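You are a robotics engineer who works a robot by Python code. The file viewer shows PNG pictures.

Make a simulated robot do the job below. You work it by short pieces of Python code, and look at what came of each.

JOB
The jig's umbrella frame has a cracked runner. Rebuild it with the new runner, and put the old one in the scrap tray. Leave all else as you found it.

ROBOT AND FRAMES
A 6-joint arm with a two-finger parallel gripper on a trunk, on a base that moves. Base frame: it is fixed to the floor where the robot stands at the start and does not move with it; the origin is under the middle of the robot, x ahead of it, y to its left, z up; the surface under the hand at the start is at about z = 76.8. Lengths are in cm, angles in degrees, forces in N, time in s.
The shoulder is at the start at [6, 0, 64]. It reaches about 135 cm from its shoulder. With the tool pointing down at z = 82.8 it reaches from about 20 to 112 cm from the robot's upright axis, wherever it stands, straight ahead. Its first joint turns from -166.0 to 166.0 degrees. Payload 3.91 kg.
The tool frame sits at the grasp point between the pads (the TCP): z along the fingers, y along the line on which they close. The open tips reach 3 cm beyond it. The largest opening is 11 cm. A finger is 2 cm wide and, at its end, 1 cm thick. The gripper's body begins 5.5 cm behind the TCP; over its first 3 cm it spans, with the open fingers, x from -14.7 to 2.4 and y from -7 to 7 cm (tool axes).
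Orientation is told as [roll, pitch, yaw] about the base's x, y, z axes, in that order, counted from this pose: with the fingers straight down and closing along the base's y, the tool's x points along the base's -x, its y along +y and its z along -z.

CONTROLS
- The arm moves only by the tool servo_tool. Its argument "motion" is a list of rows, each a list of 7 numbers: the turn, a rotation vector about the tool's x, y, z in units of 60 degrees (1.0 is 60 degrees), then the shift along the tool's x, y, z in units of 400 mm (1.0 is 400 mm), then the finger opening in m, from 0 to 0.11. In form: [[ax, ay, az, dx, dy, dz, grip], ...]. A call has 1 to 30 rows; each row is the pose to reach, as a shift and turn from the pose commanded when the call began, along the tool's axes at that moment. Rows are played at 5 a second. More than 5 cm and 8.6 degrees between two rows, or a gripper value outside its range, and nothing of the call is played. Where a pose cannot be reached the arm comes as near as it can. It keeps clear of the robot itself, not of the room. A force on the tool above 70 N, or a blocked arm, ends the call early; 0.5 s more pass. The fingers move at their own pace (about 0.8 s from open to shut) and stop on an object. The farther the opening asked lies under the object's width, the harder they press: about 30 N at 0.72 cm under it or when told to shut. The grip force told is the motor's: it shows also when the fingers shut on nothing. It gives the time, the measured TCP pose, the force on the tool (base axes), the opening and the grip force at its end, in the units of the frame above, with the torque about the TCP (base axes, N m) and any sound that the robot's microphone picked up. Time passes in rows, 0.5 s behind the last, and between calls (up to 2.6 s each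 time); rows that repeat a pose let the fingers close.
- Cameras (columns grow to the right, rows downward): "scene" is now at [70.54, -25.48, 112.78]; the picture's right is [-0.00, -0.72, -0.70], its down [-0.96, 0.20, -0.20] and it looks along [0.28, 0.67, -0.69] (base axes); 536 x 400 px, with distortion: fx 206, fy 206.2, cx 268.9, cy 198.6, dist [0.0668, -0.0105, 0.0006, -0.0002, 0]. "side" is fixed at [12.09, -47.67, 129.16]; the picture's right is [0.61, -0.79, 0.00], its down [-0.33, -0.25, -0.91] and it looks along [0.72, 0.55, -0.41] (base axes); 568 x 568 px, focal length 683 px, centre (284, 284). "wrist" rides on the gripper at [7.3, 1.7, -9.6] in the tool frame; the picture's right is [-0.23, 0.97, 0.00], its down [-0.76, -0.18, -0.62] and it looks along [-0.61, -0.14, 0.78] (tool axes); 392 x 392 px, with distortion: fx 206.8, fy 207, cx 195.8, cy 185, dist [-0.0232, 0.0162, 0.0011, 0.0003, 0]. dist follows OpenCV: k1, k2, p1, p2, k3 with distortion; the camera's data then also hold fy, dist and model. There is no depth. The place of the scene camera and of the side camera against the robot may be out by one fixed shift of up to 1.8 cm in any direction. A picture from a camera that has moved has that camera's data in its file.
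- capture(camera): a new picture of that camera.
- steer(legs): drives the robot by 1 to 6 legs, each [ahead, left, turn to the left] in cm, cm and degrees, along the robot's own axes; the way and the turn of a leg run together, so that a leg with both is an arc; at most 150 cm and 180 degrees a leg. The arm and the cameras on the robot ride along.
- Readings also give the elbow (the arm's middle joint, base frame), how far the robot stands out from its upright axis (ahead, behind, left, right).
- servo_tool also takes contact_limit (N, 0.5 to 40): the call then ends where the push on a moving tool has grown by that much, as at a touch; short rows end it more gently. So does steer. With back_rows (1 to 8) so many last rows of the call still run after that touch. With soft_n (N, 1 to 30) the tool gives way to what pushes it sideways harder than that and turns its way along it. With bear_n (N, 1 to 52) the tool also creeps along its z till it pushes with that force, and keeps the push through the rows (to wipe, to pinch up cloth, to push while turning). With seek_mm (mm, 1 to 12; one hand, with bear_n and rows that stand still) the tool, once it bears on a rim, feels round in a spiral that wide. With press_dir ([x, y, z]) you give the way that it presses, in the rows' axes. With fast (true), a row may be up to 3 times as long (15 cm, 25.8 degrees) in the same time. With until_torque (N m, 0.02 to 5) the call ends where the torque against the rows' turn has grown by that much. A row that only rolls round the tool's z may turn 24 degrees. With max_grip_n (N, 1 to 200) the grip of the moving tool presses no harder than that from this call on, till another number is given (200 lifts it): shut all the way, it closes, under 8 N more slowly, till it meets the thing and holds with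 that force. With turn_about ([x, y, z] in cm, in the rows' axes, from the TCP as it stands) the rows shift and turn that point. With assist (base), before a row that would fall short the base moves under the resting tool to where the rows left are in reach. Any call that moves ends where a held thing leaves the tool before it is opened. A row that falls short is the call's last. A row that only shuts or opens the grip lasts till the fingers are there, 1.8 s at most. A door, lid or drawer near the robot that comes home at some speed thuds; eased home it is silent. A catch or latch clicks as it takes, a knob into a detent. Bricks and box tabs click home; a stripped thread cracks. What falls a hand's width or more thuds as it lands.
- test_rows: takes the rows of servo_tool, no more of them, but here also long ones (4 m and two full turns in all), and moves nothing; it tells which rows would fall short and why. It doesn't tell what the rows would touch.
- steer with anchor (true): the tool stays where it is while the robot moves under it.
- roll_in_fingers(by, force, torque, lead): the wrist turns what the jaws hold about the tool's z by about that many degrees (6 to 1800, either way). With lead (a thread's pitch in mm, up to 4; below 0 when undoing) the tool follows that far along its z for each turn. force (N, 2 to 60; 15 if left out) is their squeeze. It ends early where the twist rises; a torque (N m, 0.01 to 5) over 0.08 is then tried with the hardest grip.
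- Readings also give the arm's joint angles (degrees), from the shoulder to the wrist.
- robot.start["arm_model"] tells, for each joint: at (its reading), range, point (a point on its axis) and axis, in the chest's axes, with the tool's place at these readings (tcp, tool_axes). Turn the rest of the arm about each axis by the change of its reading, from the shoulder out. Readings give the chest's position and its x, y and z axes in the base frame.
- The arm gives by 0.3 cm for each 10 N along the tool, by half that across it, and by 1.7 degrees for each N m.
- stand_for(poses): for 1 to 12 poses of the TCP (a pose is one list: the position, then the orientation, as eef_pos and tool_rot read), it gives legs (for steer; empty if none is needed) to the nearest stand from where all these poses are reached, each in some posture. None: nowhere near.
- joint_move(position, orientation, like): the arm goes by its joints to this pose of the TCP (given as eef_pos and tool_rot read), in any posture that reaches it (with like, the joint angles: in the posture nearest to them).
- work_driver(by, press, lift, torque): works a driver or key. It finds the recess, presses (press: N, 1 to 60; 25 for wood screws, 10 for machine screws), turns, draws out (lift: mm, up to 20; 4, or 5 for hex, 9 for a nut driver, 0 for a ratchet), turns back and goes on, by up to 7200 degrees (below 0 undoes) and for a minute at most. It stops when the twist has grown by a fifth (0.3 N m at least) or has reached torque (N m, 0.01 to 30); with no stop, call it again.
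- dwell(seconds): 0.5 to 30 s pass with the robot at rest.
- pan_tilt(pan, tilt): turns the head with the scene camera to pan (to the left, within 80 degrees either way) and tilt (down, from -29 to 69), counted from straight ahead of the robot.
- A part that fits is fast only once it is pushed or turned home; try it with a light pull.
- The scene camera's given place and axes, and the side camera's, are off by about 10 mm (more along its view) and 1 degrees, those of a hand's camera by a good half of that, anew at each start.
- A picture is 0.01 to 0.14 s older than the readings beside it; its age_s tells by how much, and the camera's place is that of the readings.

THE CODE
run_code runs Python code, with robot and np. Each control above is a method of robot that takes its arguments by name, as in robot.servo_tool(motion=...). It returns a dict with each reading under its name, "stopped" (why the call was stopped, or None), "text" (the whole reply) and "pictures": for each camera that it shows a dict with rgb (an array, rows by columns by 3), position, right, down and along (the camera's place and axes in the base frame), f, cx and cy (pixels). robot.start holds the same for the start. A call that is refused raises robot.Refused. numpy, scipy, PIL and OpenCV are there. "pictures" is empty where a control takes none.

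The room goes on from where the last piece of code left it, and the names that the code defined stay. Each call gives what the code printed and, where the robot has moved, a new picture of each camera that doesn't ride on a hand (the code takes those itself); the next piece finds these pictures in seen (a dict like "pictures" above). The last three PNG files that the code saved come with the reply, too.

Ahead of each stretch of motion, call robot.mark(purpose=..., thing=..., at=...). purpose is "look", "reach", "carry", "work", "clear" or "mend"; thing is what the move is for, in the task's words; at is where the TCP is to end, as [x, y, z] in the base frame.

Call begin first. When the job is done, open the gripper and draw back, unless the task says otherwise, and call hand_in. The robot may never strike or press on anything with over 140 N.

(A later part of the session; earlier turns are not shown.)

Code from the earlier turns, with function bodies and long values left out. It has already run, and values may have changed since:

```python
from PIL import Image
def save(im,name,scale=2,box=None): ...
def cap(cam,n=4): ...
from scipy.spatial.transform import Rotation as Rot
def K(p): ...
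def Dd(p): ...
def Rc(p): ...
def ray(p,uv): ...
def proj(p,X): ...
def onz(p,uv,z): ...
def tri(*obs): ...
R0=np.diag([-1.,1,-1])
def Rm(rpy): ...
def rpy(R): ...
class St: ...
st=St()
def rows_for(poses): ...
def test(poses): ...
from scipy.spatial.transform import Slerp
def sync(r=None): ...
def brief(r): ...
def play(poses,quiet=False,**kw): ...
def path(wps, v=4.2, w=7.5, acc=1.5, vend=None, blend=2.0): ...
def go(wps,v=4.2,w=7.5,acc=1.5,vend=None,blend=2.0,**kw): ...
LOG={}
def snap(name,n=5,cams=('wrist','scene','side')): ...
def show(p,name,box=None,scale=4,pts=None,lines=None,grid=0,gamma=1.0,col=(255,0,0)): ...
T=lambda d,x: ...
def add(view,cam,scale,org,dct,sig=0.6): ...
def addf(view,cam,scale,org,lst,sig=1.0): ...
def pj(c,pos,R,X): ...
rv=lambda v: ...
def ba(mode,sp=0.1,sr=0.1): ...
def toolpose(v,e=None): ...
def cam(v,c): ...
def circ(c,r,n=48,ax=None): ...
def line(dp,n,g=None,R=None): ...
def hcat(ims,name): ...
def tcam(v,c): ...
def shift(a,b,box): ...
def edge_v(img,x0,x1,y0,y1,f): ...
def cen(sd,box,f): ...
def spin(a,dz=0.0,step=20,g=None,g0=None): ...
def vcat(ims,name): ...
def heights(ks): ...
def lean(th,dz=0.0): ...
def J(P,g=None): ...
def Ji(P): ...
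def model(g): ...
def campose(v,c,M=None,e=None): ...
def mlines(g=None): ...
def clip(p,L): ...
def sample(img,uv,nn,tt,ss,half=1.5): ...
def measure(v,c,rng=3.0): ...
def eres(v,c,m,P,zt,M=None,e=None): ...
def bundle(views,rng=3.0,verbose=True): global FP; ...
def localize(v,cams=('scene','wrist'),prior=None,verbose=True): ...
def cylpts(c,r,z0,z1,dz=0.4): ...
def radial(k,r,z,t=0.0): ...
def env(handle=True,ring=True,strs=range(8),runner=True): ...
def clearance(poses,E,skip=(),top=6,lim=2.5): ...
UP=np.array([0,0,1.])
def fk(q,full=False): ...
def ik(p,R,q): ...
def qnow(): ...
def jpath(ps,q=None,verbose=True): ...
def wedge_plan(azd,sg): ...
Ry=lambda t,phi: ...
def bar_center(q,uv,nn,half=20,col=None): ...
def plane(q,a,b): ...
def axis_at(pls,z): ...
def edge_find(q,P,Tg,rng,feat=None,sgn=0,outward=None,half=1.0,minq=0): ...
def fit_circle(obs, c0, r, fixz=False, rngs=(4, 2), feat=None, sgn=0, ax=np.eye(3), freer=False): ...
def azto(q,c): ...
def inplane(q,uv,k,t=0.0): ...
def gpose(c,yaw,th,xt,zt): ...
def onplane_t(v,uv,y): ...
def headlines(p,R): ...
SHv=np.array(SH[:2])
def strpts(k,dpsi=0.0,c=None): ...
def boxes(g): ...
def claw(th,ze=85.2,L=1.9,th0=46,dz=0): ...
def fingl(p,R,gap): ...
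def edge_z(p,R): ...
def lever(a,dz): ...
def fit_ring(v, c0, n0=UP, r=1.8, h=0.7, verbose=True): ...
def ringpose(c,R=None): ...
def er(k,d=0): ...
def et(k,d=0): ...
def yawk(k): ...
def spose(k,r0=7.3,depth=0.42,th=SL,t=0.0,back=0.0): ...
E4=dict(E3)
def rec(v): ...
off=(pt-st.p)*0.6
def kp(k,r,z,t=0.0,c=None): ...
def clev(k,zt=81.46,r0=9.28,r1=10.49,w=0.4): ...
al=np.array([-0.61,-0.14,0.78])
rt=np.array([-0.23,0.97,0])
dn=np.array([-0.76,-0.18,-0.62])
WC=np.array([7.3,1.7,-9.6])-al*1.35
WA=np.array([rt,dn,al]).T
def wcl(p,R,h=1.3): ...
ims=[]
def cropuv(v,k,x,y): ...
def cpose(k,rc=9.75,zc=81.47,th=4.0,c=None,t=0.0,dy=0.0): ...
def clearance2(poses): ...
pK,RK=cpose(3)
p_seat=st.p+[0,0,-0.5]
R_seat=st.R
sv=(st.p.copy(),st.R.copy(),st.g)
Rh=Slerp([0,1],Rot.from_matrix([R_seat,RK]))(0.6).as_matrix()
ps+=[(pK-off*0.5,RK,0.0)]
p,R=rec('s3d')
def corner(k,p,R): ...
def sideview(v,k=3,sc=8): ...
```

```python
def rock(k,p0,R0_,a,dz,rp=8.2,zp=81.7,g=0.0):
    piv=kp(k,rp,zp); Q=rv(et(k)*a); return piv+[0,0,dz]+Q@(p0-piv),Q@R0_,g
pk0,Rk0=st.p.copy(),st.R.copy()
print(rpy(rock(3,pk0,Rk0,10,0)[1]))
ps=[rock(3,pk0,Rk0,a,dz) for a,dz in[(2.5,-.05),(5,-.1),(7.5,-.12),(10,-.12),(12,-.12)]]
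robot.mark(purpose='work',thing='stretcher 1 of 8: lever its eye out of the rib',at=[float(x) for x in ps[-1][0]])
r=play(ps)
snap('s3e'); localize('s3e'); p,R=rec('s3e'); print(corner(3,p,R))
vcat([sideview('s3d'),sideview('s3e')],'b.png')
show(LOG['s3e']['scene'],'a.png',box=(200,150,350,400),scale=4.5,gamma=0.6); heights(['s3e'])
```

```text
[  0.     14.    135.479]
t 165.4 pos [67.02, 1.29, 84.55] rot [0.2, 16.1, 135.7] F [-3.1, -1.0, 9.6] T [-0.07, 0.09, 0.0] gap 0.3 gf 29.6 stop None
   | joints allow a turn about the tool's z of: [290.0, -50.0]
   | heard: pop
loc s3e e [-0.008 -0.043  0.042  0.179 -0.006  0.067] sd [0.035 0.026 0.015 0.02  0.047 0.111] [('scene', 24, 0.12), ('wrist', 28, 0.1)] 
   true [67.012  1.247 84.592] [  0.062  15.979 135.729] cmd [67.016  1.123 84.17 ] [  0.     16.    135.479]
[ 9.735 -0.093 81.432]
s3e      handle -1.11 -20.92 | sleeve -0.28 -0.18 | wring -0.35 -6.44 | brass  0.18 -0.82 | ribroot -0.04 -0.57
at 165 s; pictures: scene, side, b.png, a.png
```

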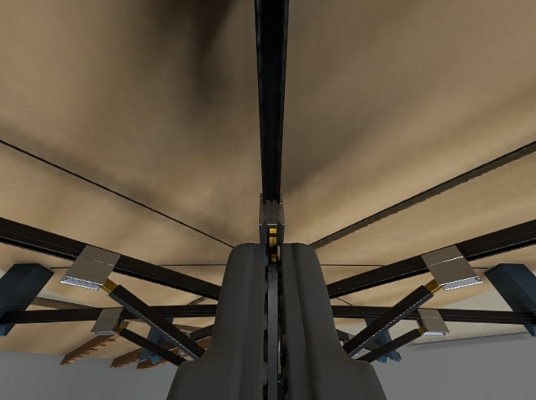

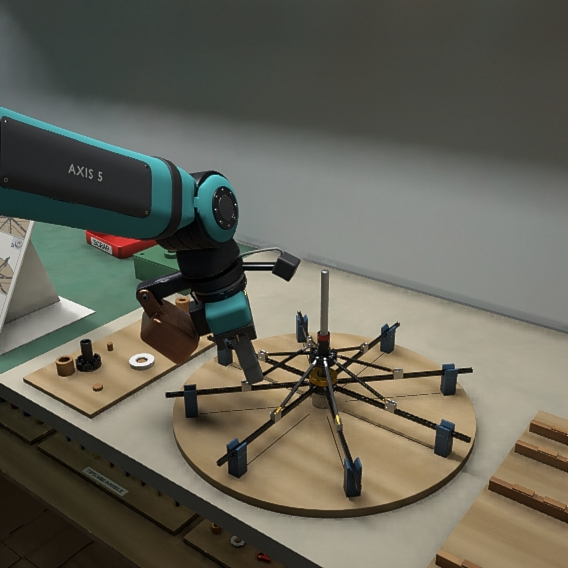

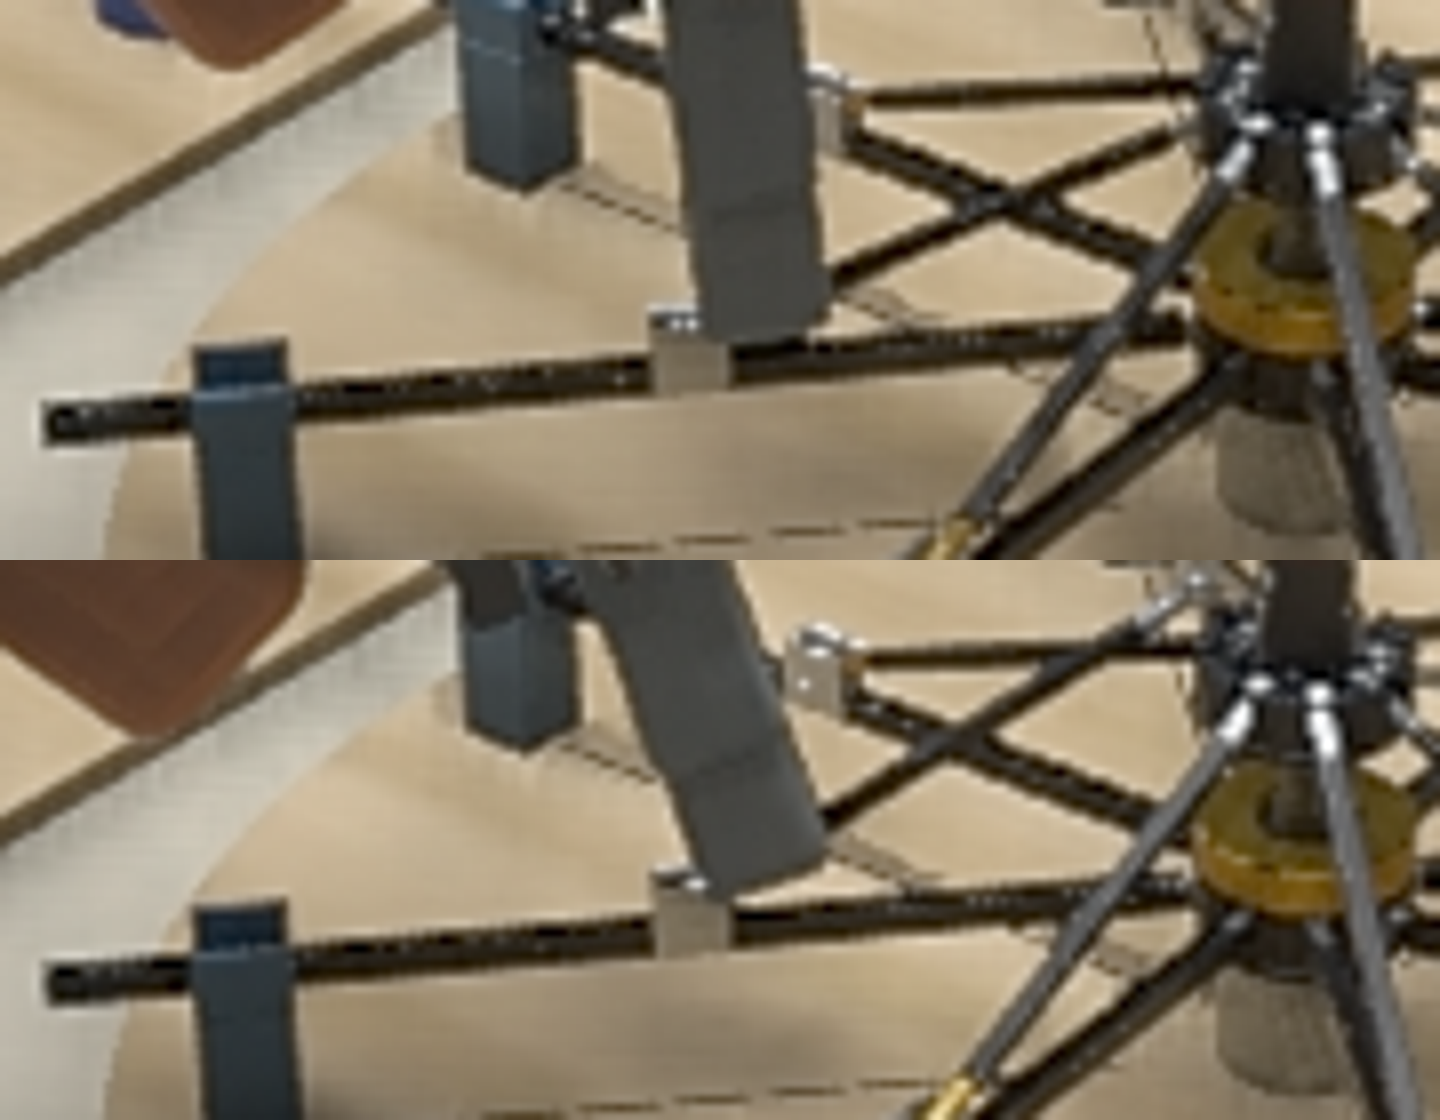

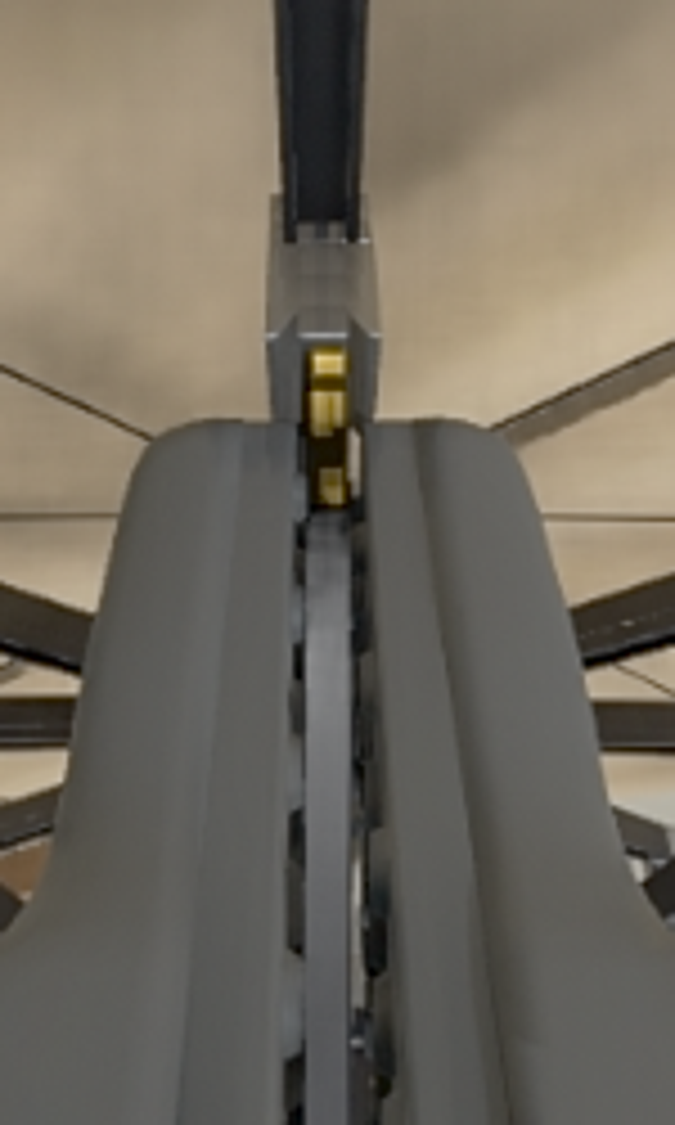

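```python
robot.mark(purpose='carry',thing='stretcher 1 of 8: lay it on the jig beside its rib',at=[63,-1,80.5])
r=play([(st.p+[0,0,d],st.R,0.0) for d in(0.35,0.75,1.25)])
snap('s3f'); localize('s3f'); p,R=rec('s3f'); print(corner(3,p,R))
vcat([sideview('s3e'),sideview('s3f')],'b.png')
hcat([show(LOG['s3f']['scene'],None,box=(200,150,350,400),scale=4,gamma=0.6),show(LOG['s3f']['wrist'],None,box=(120,0,280,250),scale=4,gamma=0.8)],'a.png'); heights(['s3f'])
```

```text
t 166.4 pos [67.0, 1.23, 85.43] rot [0.1, 16.1, 135.7] F [0.3, 0.1, -0.1] T [-0.04, 0.01, 0.02] gap 0.28 gf 29.8 stop None
   | joints allow a turn about the tool's z of: [290.0, -50.0]
loc s3f e [-0.023 -0.01  -0.005  0.107 -0.038  0.026] sd [0.033 0.025 0.015 0.02  0.051 0.1  ] [('scene', 25, 0.14), ('wrist', 35, 0.11)] 
   true [66.977  1.22  85.425] [ -0.007  16.053 135.696] cmd [67.016  1.123 85.42 ] [  0.     16.    135.479]
[ 9.736 -0.054 82.266]
s3f      handle -0.92 -20.66 | sleeve -0.23 -0.31 | wring  0.02 -6.74 | brass  0.14 -0.91 | ribroot -0.07 -0.58
at 166 s; pictures: scene, side, b.png, a.png
```

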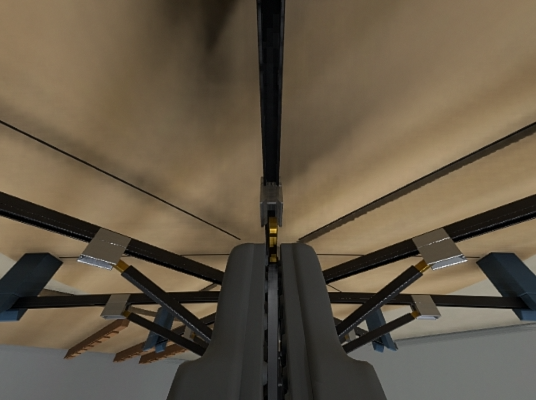

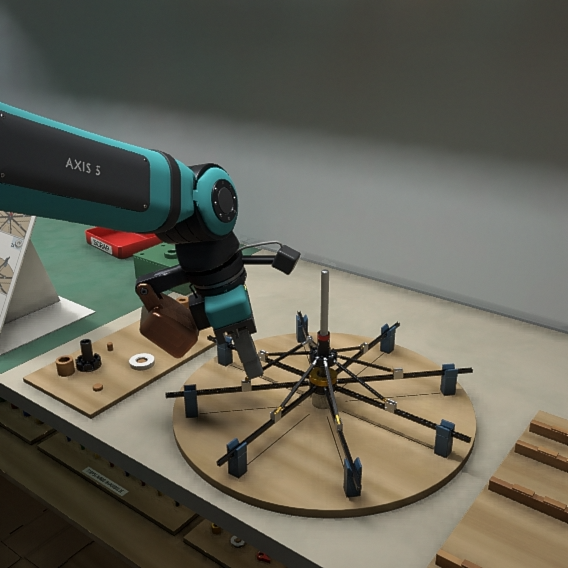

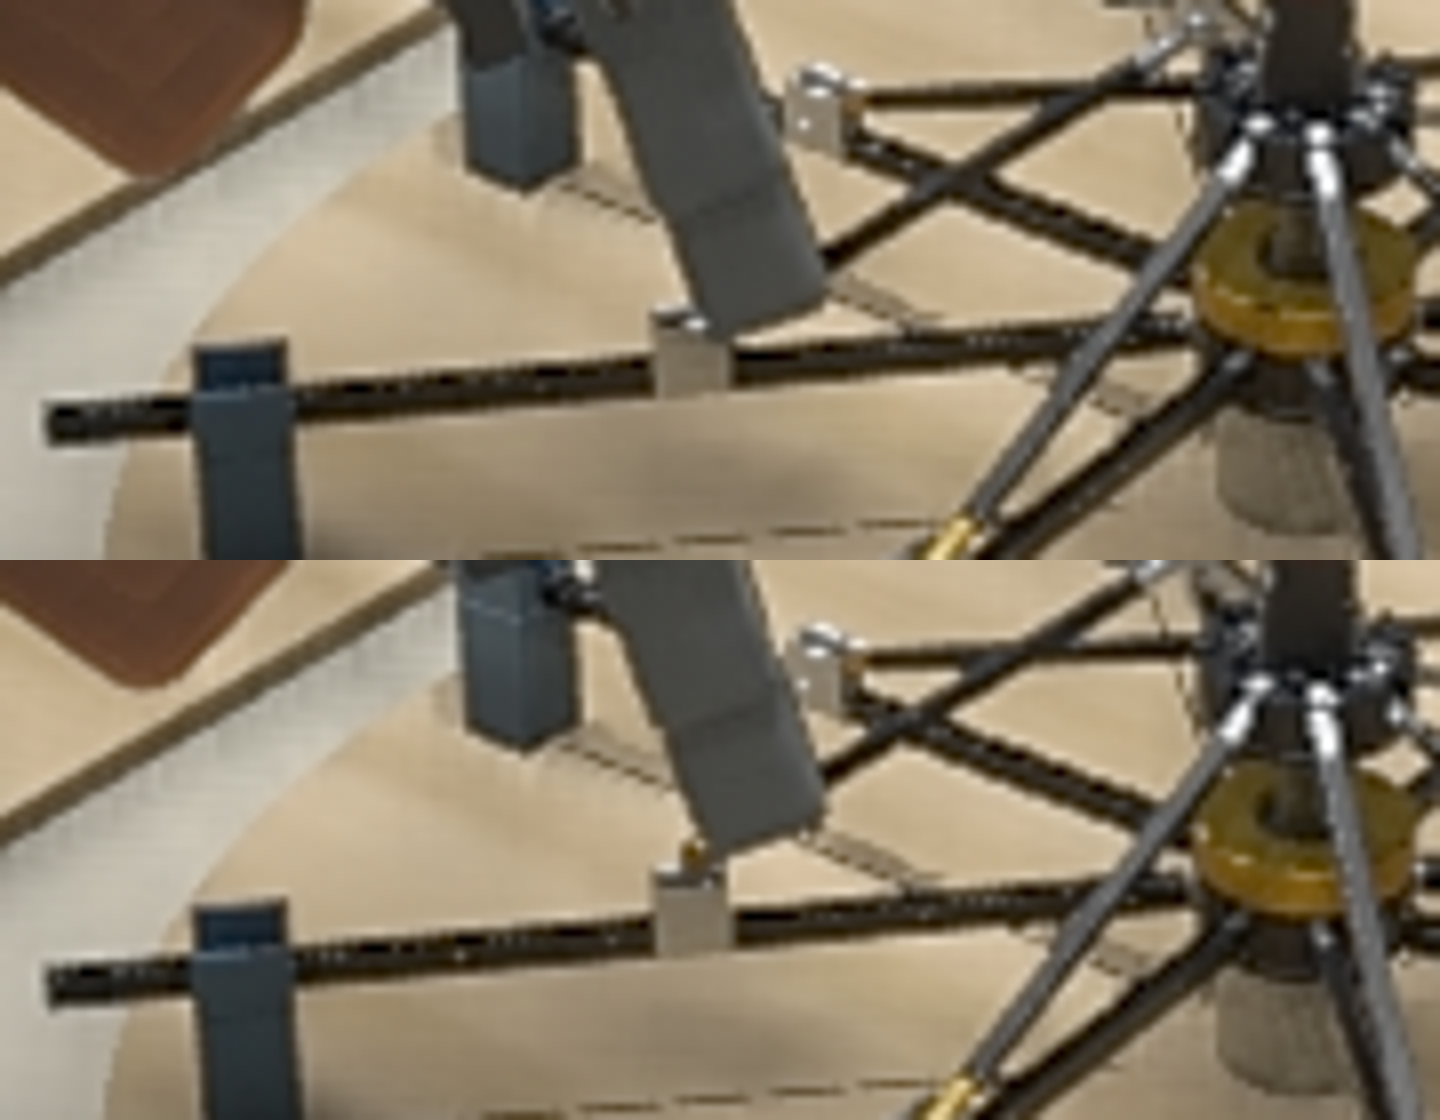

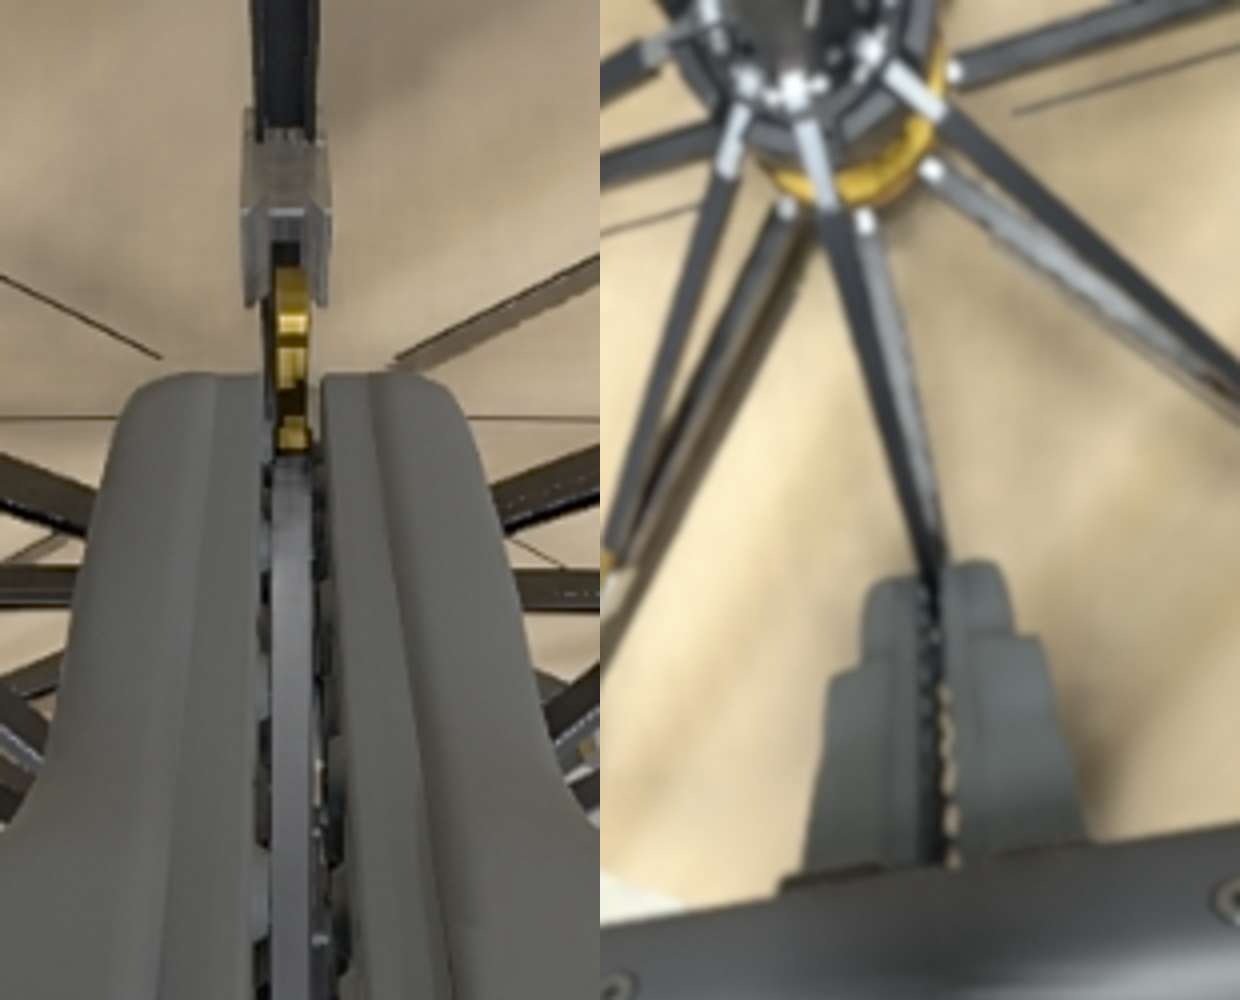

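```python
def side_slope(v,k,ends,rs=np.arange(3.0,7.2,0.3),rng=4):
    # centre line of the bar in the rib's plane, from the side camera
    q=cam(v,'side'); (r0,z0),(r1,z1)=ends; out=[]
    for r in rs:
        z=z0+(z1-z0)*(r-r0)/(r1-r0); uv=proj(q,np.array([kp(k,r,z)]))[0]
        ss=np.arange(-rng,rng+.01,0.25); pr=sample(q['rgb'],uv[None],np.array([[0,1.]]),np.array([[1.,0]]),ss,0.5)[0].mean(1)
        w=np.clip((pr.max()+pr.min())/2-pr,0,None); c=(w*ss).sum()/w.sum(); out.append([*inplane(q,uv+[0,c],k),(w>0).sum()/4])
    return np.array(out)
A=side_slope('s3d',3,[(1.15,84.28),(10,80.95)]); B=side_slope('s3f',3,[(2.0,86.8),(10,81.9)])
for M in(A,B):
    ok=M[:,2]<3.4; c=np.polyfit(M[ok,0],M[ok,1],1); print(ok.sum(),np.degrees(np.arctan(-c[0])),np.polyval(c,[2,8,10]))
print(B.round(2).T)
```

```text
Traceback (most recent call last):
  File "code92", line 11, in <module>
    ok=M[:,2]<3.4; c=np.polyfit(M[ok,0],M[ok,1],1); print(ok.sum(),np.degrees(np.arctan(-c[0])),np.polyval(c,[2,8,10]))
                     ~~~~~~~~~~^^^^^^^^^^^^^^^^^^^
TypeError: expected non-empty vector for x
at 166 s; pictures: none, as the robot has not moved
```

```python
print(A.round(2).T); print(B.round(2).T)
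for M in(A,B):
    ok=M[:,2]<=np.median(M[:,2])+0.25; c=np.polyfit(M[ok,0],M[ok,1],1); print(ok.sum(),np.degrees(np.arctan(-c[0])),np.polyval(c,[2,8,10]))
```

```text
[[ 3.    3.3   3.6   3.9   4.2   4.5   4.8   5.1   5.4   5.7   6.    6.3   6.6   6.9   7.2 ]
 [83.77 83.66 83.54 83.22 83.03 82.94 82.99 83.08 82.96 82.82 82.58 82.48 82.36 82.21 82.1 ]
 [ 3.5   3.5   3.75  5.25  7.25  6.75  5.25  4.75  4.75  4.75  3.75  3.75  3.75  4.    4.25]]
[[ 3.    3.3   3.6   3.9   4.2   4.5   4.8   5.1   5.4   5.7   6.    6.3   6.6   6.9   7.2 ]
 [86.23 85.85 85.63 85.37 85.17 85.06 84.93 84.82 84.76 84.62 84.13 83.86 83.93 83.86 83.66]
 [ 5.75  4.5   4.25  4.75  4.75  4.25  4.5   6.    7.    5.25  5.75  4.75  5.75  7.25  5.25]]
8 21.72958260860348 [84.178 81.787 80.99 ]
9 29.30949206993135 [86.496 83.127 82.005]
at 166 s; pictures: none, as the robot has not moved
```

```python
EIN=np.array([-1.39,0,3.37]); LS=9.45
def held(p,R,rel=14.0,ein=None):
    ein=EIN if ein is None else ein
    d=np.array([np.cos(np.radians(rel)),0,-np.sin(np.radians(rel))]); return p+(ein+np.outer(np.linspace(0,LS,25),d))@R.T
def held_clear(ps,E,rel=14.0,ein=None,skip=()):
    out={}
    for i,(p,R,g) in enumerate(ps):
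        H=held(p,R,rel,ein)
        for n,P in E.items():
            if n in skip or n in('bench','card','green','board','hpeg'): continue
            d=np.linalg.norm(H[:,None]-P[None],axis=2).min()-0.25
            if d<out.get(n,(2,))[0]: out[n]=(round(float(d),2),i)
    print('held:',sorted((v,k) for k,v in out.items())[:5])
def envk(strs):
    Ek={k:v for k,v in E4.items() if not(k[0]=='s' and k[1:].isdigit()) and k not in('clevis','ribs','brass')}
    for k in strs: Ek['s%d'%k]=strpts(k)
    Ek['clevis']=np.array([kp(k,r,z,t) for k in range(8) for r in(9.38,9.8,10.2,10.56) for t in(-.35,.35) for z in(80.5,81.37)])
    Ek['ribs']=np.array([kp(k,r,z,t) for k in range(8) for r in np.arange(2,20.3,0.4) for t in(-.25,.25) for z in(80.1,80.65)])
    Ek['brass']=cylpts(SHv,1.8,79.5,81.7)
    return Ek
def lay(k,dz=0.0,th=-15.5,re=14.8,t=3.6):
    return gpose(kp(k,re,77.37+dz,t),yawk(k),th,EIN[0],EIN[2])
def lay_path(k,th=-15.5):
    Ra=rv([0,0,yawk(k)])@rv([0,5,0])@R0; Rb=lay(k,th=th)[1]
    pa=kp(k,12.0,82.9,2.2)-Ra@EIN; 
    return path([(st.p+[0,0,0.5],st.R,0.0),(pa,Ra,0.0),(lay(k,3.0,th)[0],Rb,0.0),(lay(k,0.7,th)[0],Rb,0.0)],v=2.2,w=7,acc=0.8,vend=0.6,blend=1.2)
ps=lay_path(3); Ek=envk([0,1,2,4,5,6,7]); g_=[(p,R,0.003) for p,R,g in ps]
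print(len(ps),clearance2(ps)); clearance(g_,Ek,top=6); held_clear(ps,Ek); jpath(ps); clearance([(*lay(3),0.012)],Ek,top=8)
```

```text
9 (3.27, 1)
clear: [((0.6, 8), ('f+', 'bench')), ((0.62, 8), ('f-', 'bench')), ((1.31, 0), ('f+', 'clevis')), ((1.31, 0), ('f-', 'clevis')), ((1.6, 8), ('F-', 'ribs')), ((1.62, 8), ('j5', 'shaft'))]
held: [((0.65, 4), 's4'), ((0.66, 0), 'clevis'), ((0.7, 5), 'ribs'), ((0.73, 0), 'runner'), ((1.02, 0), 'shaft')]
q end [   3.    5.  113.   11.   74. -143.] margin [159.  84.  34. 149.  40.  29.] maxstep [2. 1. 1. 6. 4. 5.] min|q5| 56.0
clear: [((0.07, 0), ('f+', 'bench')), ((0.08, 0), ('f-', 'bench')), ((1.15, 0), ('F-', 'ribs')), ((1.22, 0), ('F-', 'clevis')), ((1.44, 0), ('j5', 'shaft')), ((1.65, 0), ('f-', 'ribs')), ((2.08, 0), ('f-', 'clevis')), ((2.23, 0), ('wcam', 'runner'))]
at 166 s; pictures: none, as the robot has not moved
```

```python
robot.mark(purpose='carry',thing='stretcher 1 of 8: lay it on the jig beside its rib',at=[float(x) for x in lay(3)[0]])
r=play(ps)
snap('s3g'); localize('s3g'); p,R=rec('s3g'); print(held(p,R)[[0,-1]])
def sideview2(v,k,t=3.6,sc=8):
    q=cam(v,'side'); c=proj(q,np.array([kp(k,10,79,t)]))[0]
    return show(q,None,box=(c[0]-70,c[1]-35,c[0]+70,c[1]+35),scale=sc,gamma=0.7,pts=held(*toolpose(v))[[0,-1]])
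sideview2('s3g',3,sc=10).save('b.png')
hcat([show(cam('s3g','scene'),None,box=(200,150,350,400),scale=4,gamma=0.6,pts=held(p,R)[[0]]),show(cam('s3g','wrist'),None,box=(120,0,280,250),scale=4,gamma=0.8,pts=held(p,R)[[-1]])],'a.png')
```

```text
t 168.8 pos [62.28, 0.8, 81.16] rot [-0.1, -15.3, 135.5] F [0.5, 0.0, 0.5] T [-0.03, -0.01, 0.01] gap 0.28 gf 30.2 stop None
   | joints allow a turn about the tool's z of: [310.0, -30.0]
loc s3g e [ 0.048 -0.186 -0.025 -0.014  0.094 -0.083] sd [0.02  0.032 0.015 0.082 0.097 0.128] [('scene', 14, 0.37), ('wrist', 33, 0.22)] 
   true [62.328  0.614 81.135] [ -0.022 -15.358 135.396] cmd [62.308  0.687 80.946] [  0.    -15.5   135.479]
[[60.739  2.183 78.254]
 [67.465 -4.452 78.03 ]]
at 169 s; pictures: scene, side, b.png, a.png
```

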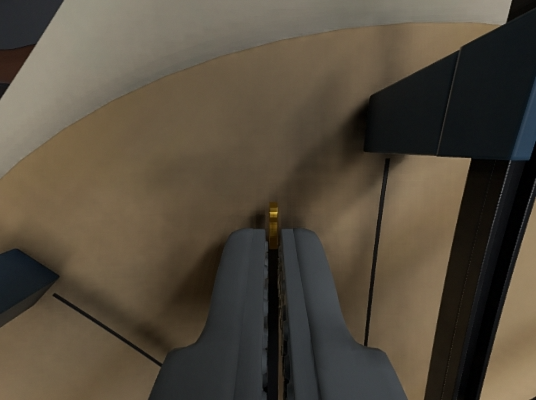

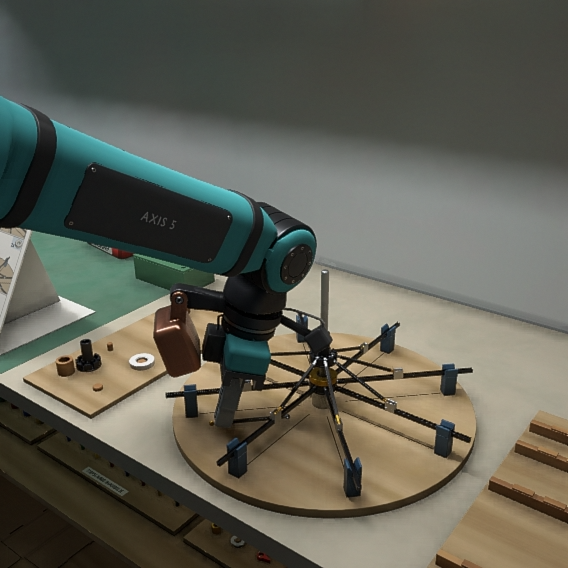

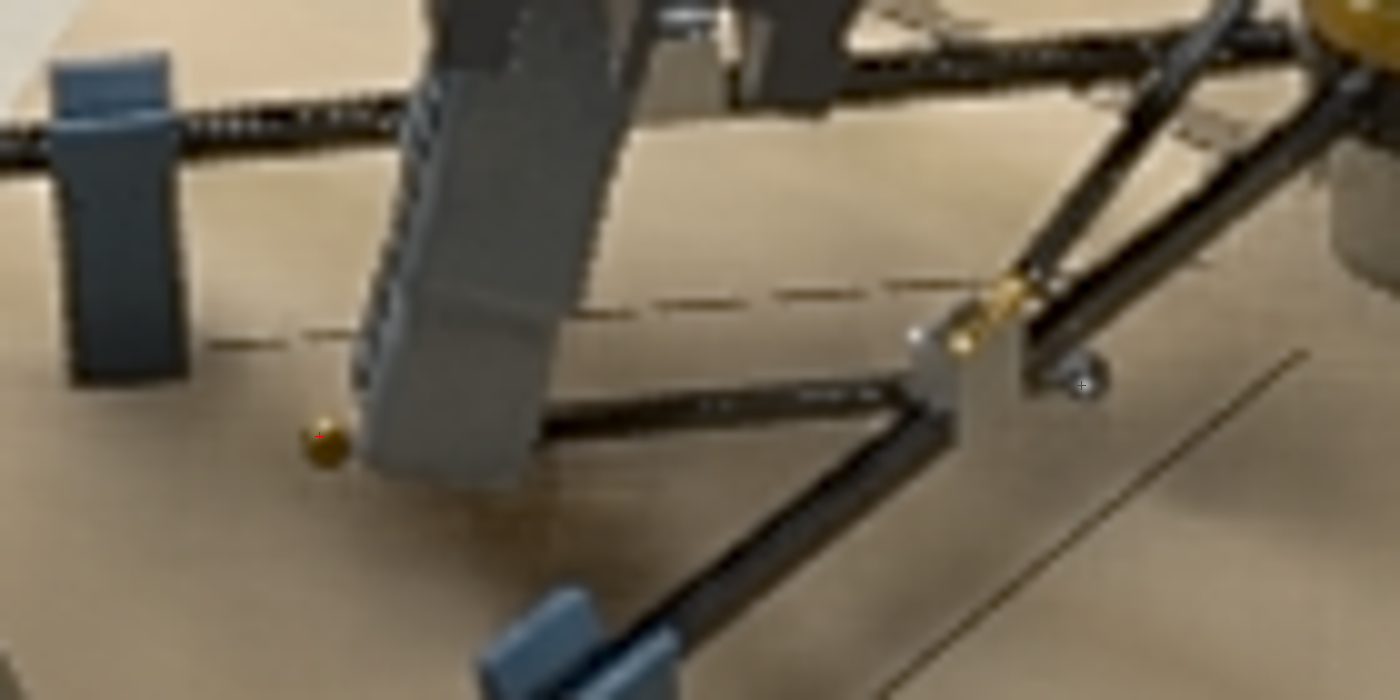

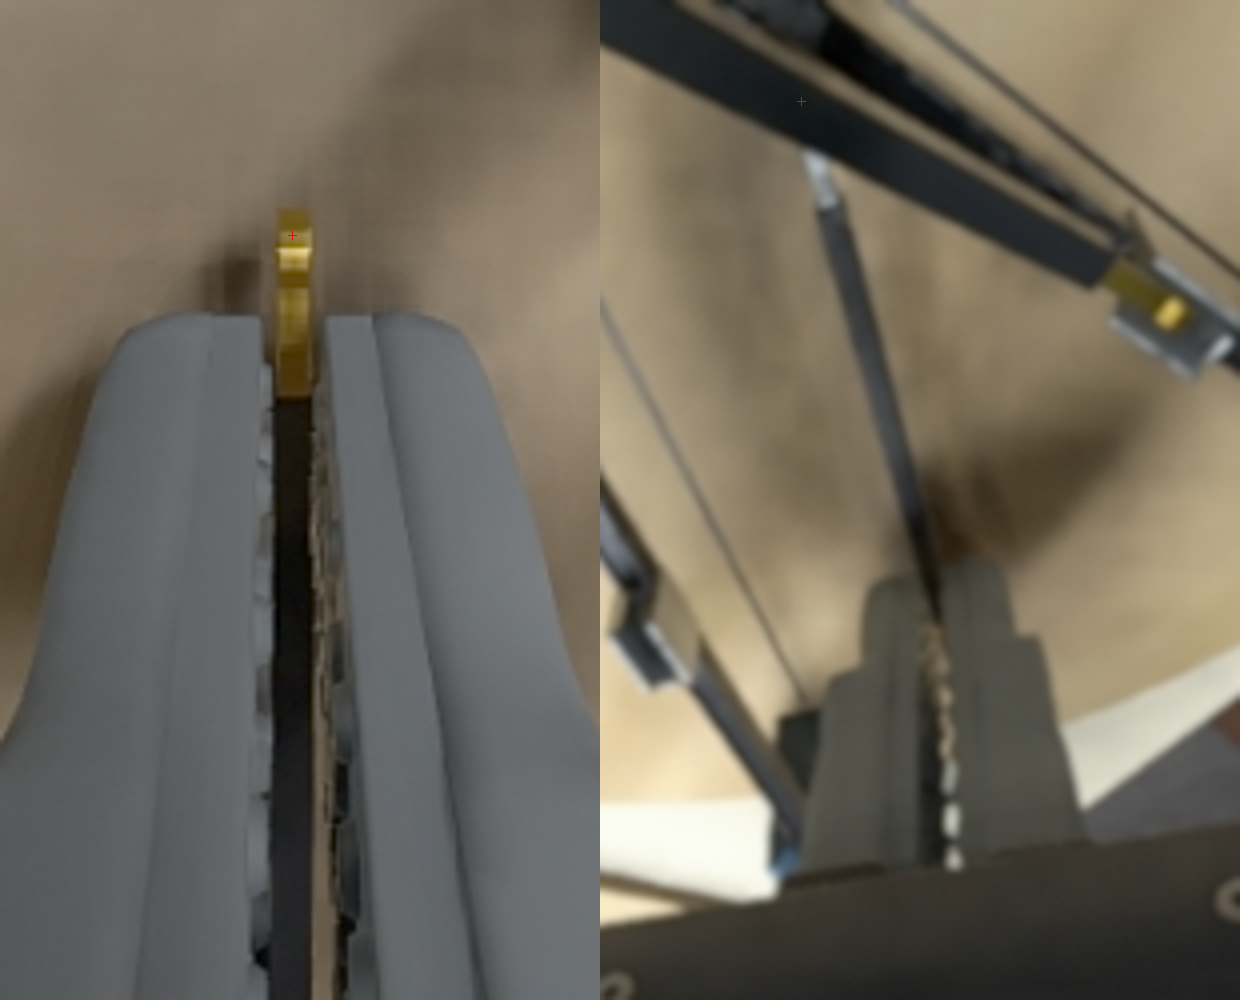

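```python
EIN=np.array([-1.35,0,3.43])
pb=st.p.copy()
r=play([(pb+[0,0,-d],st.R,0.0) for d in(0.35,0.6,0.75,0.88,1.0)],contact_limit=2.5)
snap('s3h'); localize('s3h'); p,R=rec('s3h'); print(held(p,R,15)[[0,-1]],p+R@np.array([1,0,3]))
sideview2('s3h',3,sc=10).save('b.png')
```

```text
t 170.2 pos [62.34, 0.62, 80.47] rot [-0.1, -15.3, 135.4] F [0.7, -0.6, 1.2] T [0.02, -0.02, 0.0] gap 0.28 gf 30.1 stop stopped in row 4: the force on the tool changed by as much as was asked; the commanded pose now lies on the row's line, as far along as the tool got
   | joints allow a turn about the tool's z of: [310.0, -30.0]
   | stopped in row 4: the force on the tool changed by as much as was asked; the commanded pose now lies on the row's line, as far along as the tool got
loc s3h e [-0.01   0.019  0.015  0.022  0.082 -0.029] sd [0.019 0.028 0.017 0.091 0.095 0.112] [('scene', 13, 0.35), ('wrist', 29, 0.21)] 
   true [62.33   0.639 80.485] [ -0.056 -15.374 135.359] cmd [62.34  0.62 80.47] [ -0.1 -15.3 135.4]
[[60.759  2.195 77.536]
 [67.481 -4.447 77.474]] [62.452  0.522 77.327]
at 170 s; pictures: scene, side, b.png
```

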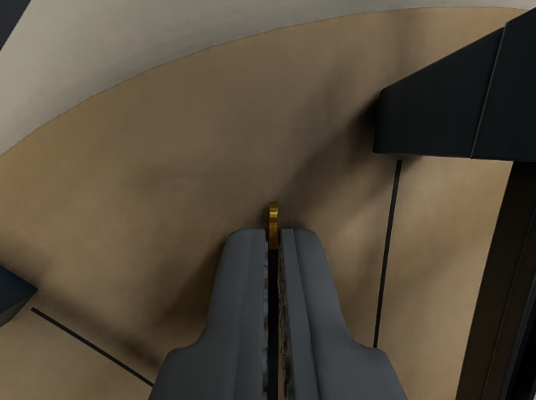

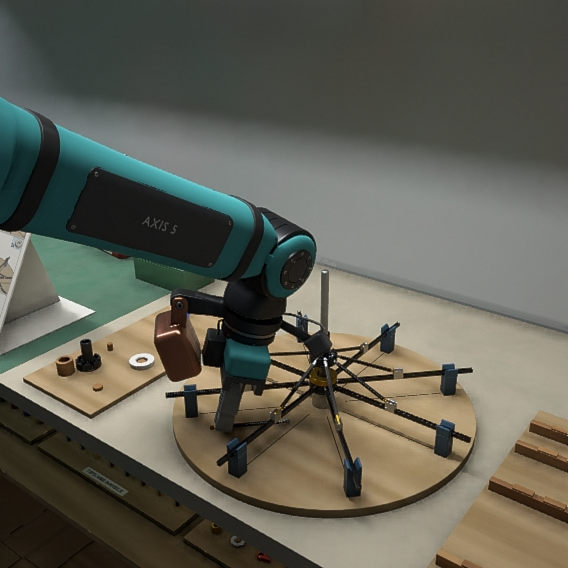

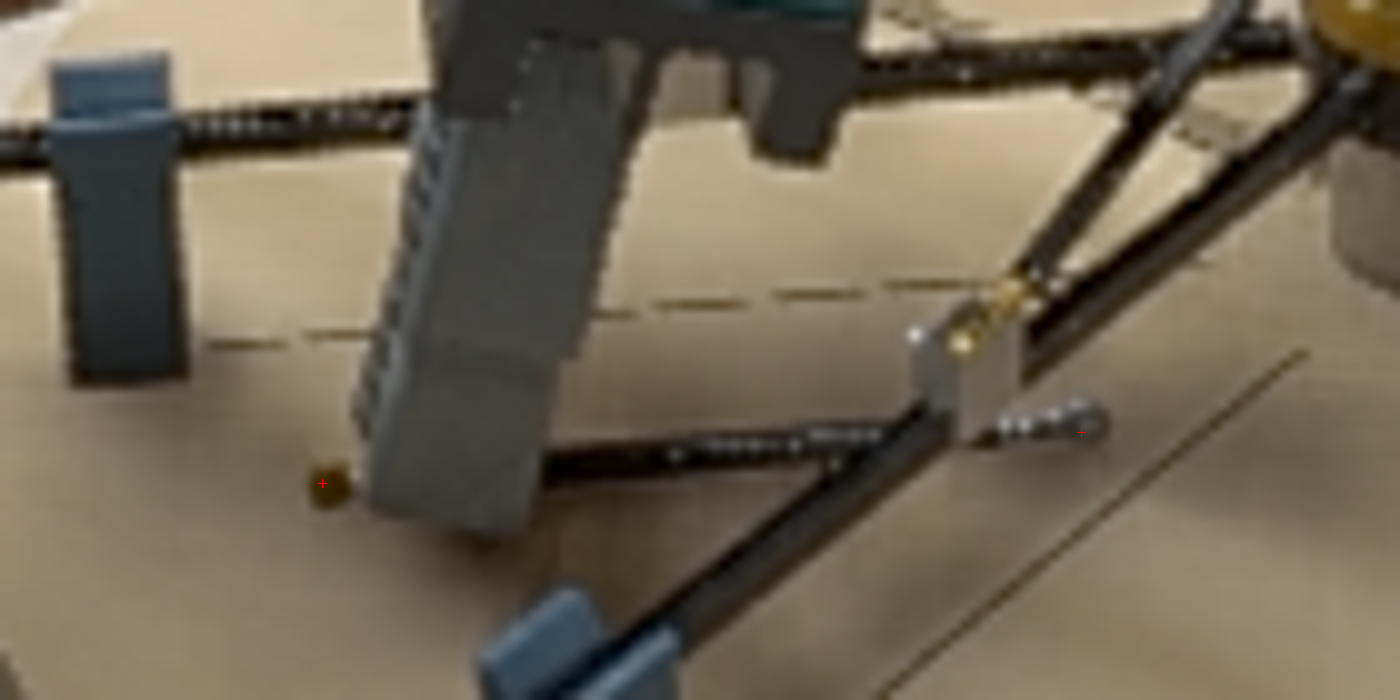

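```python
LAID={3:toolpose('s3h')}
robot.mark(purpose='clear',thing='stretcher 1 of 8',at=[float(x) for x in st.p+[0,0,3]])
r=play([(st.p,st.R,0.011)])
snap('s3i')
def next_path(k,g=0.012,back=0.9):
    pK,RK=cpose(k); Rs=Slerp([0,1],Rot.from_matrix([st.R,RK]))
    tip0=st.p+st.R@np.array([0,0,3.]); tip1=pK+RK@np.array([0,0,3.])
    Ra,Rb=Rs(0.12).as_matrix(),Rs(0.8).as_matrix()
    a=tip0+[0,0,5.6]; b=tip1*0.8+tip0*0.2; b[2]=83.8; b=b+er(k)*0.8
    return path([(st.p+[0,0,1.0],st.R,g),(a-Ra[:,2]*3,Ra,g),(b-Rb[:,2]*3,Rb,g),(pK+[0,0,back+0.7],RK,g),(pK+[0,0,back],RK,g)],v=3.0,w=7.5,acc=0.9,vend=0.6,blend=1.6)
ps=next_path(2); Ek=envk([0,1,2,4,5,6,7]); print(len(ps),clearance2(ps)); clearance(ps,Ek,top=8); jpath(ps)
hcat([show(cam(v,'scene'),None,box=(220,170,330,400),scale=4,gamma=0.6) for v in('s3h','s3i')]+[show(cam('s3i','wrist'),None,box=(120,0,280,230),scale=4,gamma=0.8)],'a.png')
```

```text
t 170.8 pos [62.34, 0.87, 80.51] rot [0.0, -15.3, 135.3] F [-0.5, -0.2, -0.3] T [-0.05, -0.03, -0.03] gap 1.07 gf 0.1 stop None
   | mean force: [0.11, 0.07, 0.43]
   | joints allow a turn about the tool's z of: [310.0, -30.0]
12 (0.47, 11)
clear: [((-0.63, 11), ('wcam', 'shaft')), ((0.62, 0), ('f+', 'bench')), ((0.62, 0), ('f-', 'bench')), ((0.64, 11), ('f+', 's2')), ((0.64, 11), ('f-', 's2')), ((1.03, 11), ('f+', 'clevis')), ((1.03, 11), ('f-', 'clevis')), ((1.2, 0), ('F-', 'ribs'))]
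q end [ -4.  10. 101.  -4.  69. -85.] margin [160.  87.  33. 153.  39.  29.] maxstep [1. 1. 2. 2. 2. 9.] min|q5| 69.0
at 171 s; pictures: scene, side, a.png
```

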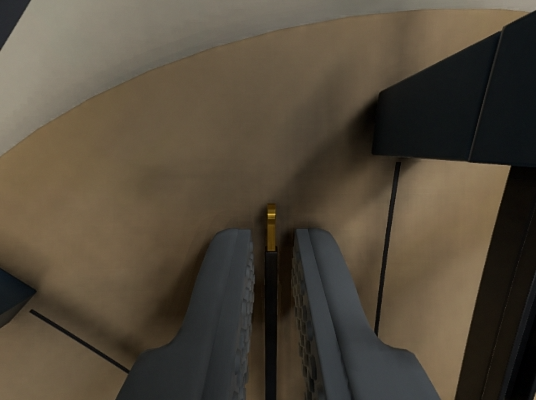

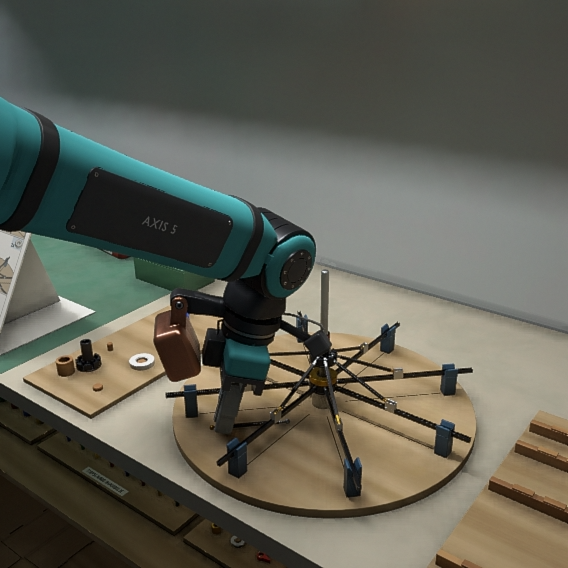

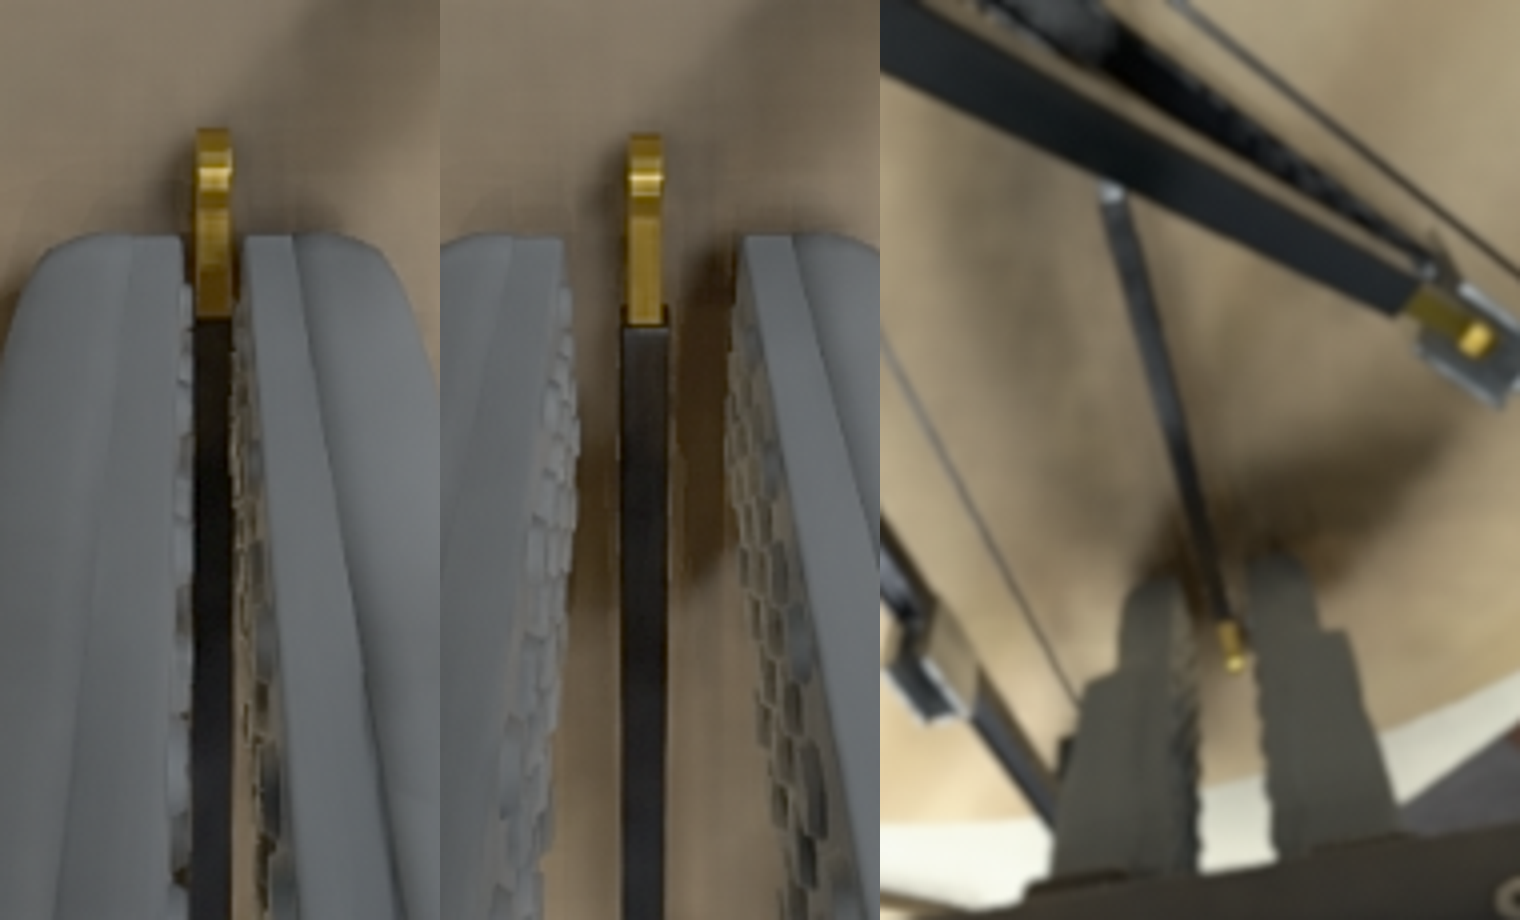

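```python
def cpose(k,rc=9.75,zc=81.47,th=5.0,c=None,t=0.0,dy=0.0):
    return gpose(kp(k,rc,zc,t,c),yawk(k)+dy,th,-1.0,3.0)
def bar_lateral(v,k,rs=(8.75,8.55,8.35,8.1)):
    q=cam(v,'scene'); out=[]
    for r in rs:
        z=81.49+0.376*(8.98-r); uv=proj(q,np.array([kp(k,r,z)]))[0]
        c,w=bar_center(q,uv,(1,0),half=11); X=onz(q,c,z)-np.r_[SHv,0]; out.append((X@et(k),w))
    return np.array(out)
ps=next_path(2); print(clearance2(ps))
robot.mark(purpose='reach',thing='stretcher 2 of 8',at=[float(x) for x in cpose(2)[0]])
r=play(ps)
snap('s2a'); localize('s2a'); p,R=rec('s2a'); print(corner(2,p,R)); print(bar_lateral('s2a',2).T)
L=[clev(2,81.37,9.38,10.56,.34),np.array([kp(2,r_,81.49+0.376*(8.98-r_),t) for r_,t in[(3,-.19),(8.98,-.19),(8.98,.19),(3,.19)]])]
show(cam('s2a','scene'),'a.png',box=(200,130,350,330),scale=5,gamma=0.6,lines=L)
```

```text
(0.58, 11)
t 173.6 pos [73.68, 3.71, 85.31] rot [0.0, 5.2, 90.6] F [-0.1, -0.2, 0.7] T [-0.03, 0.0, -0.01] gap 1.19 gf 0.2 stop None
   | joints allow a turn about the tool's z of: [250.0, -80.0]
loc s2a e [-0.045  0.109  0.011 -0.162 -0.114 -0.029] sd [0.046 0.056 0.031 0.079 0.093 0.12 ] [('scene', 7, 0.19), ('wrist', 25, 0.2)] 
   true [73.635  3.819 85.321] [-0.113  5.363 90.56 ] cmd [73.712  3.462 85.446] [ 0.     5.    90.479]
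[10.088  0.07  82.24 ]
[[ 0.044  0.048  0.04   0.04 ]
 [12.5   12.25  11.25  11.25 ]]
at 174 s; pictures: scene, side, a.png
```

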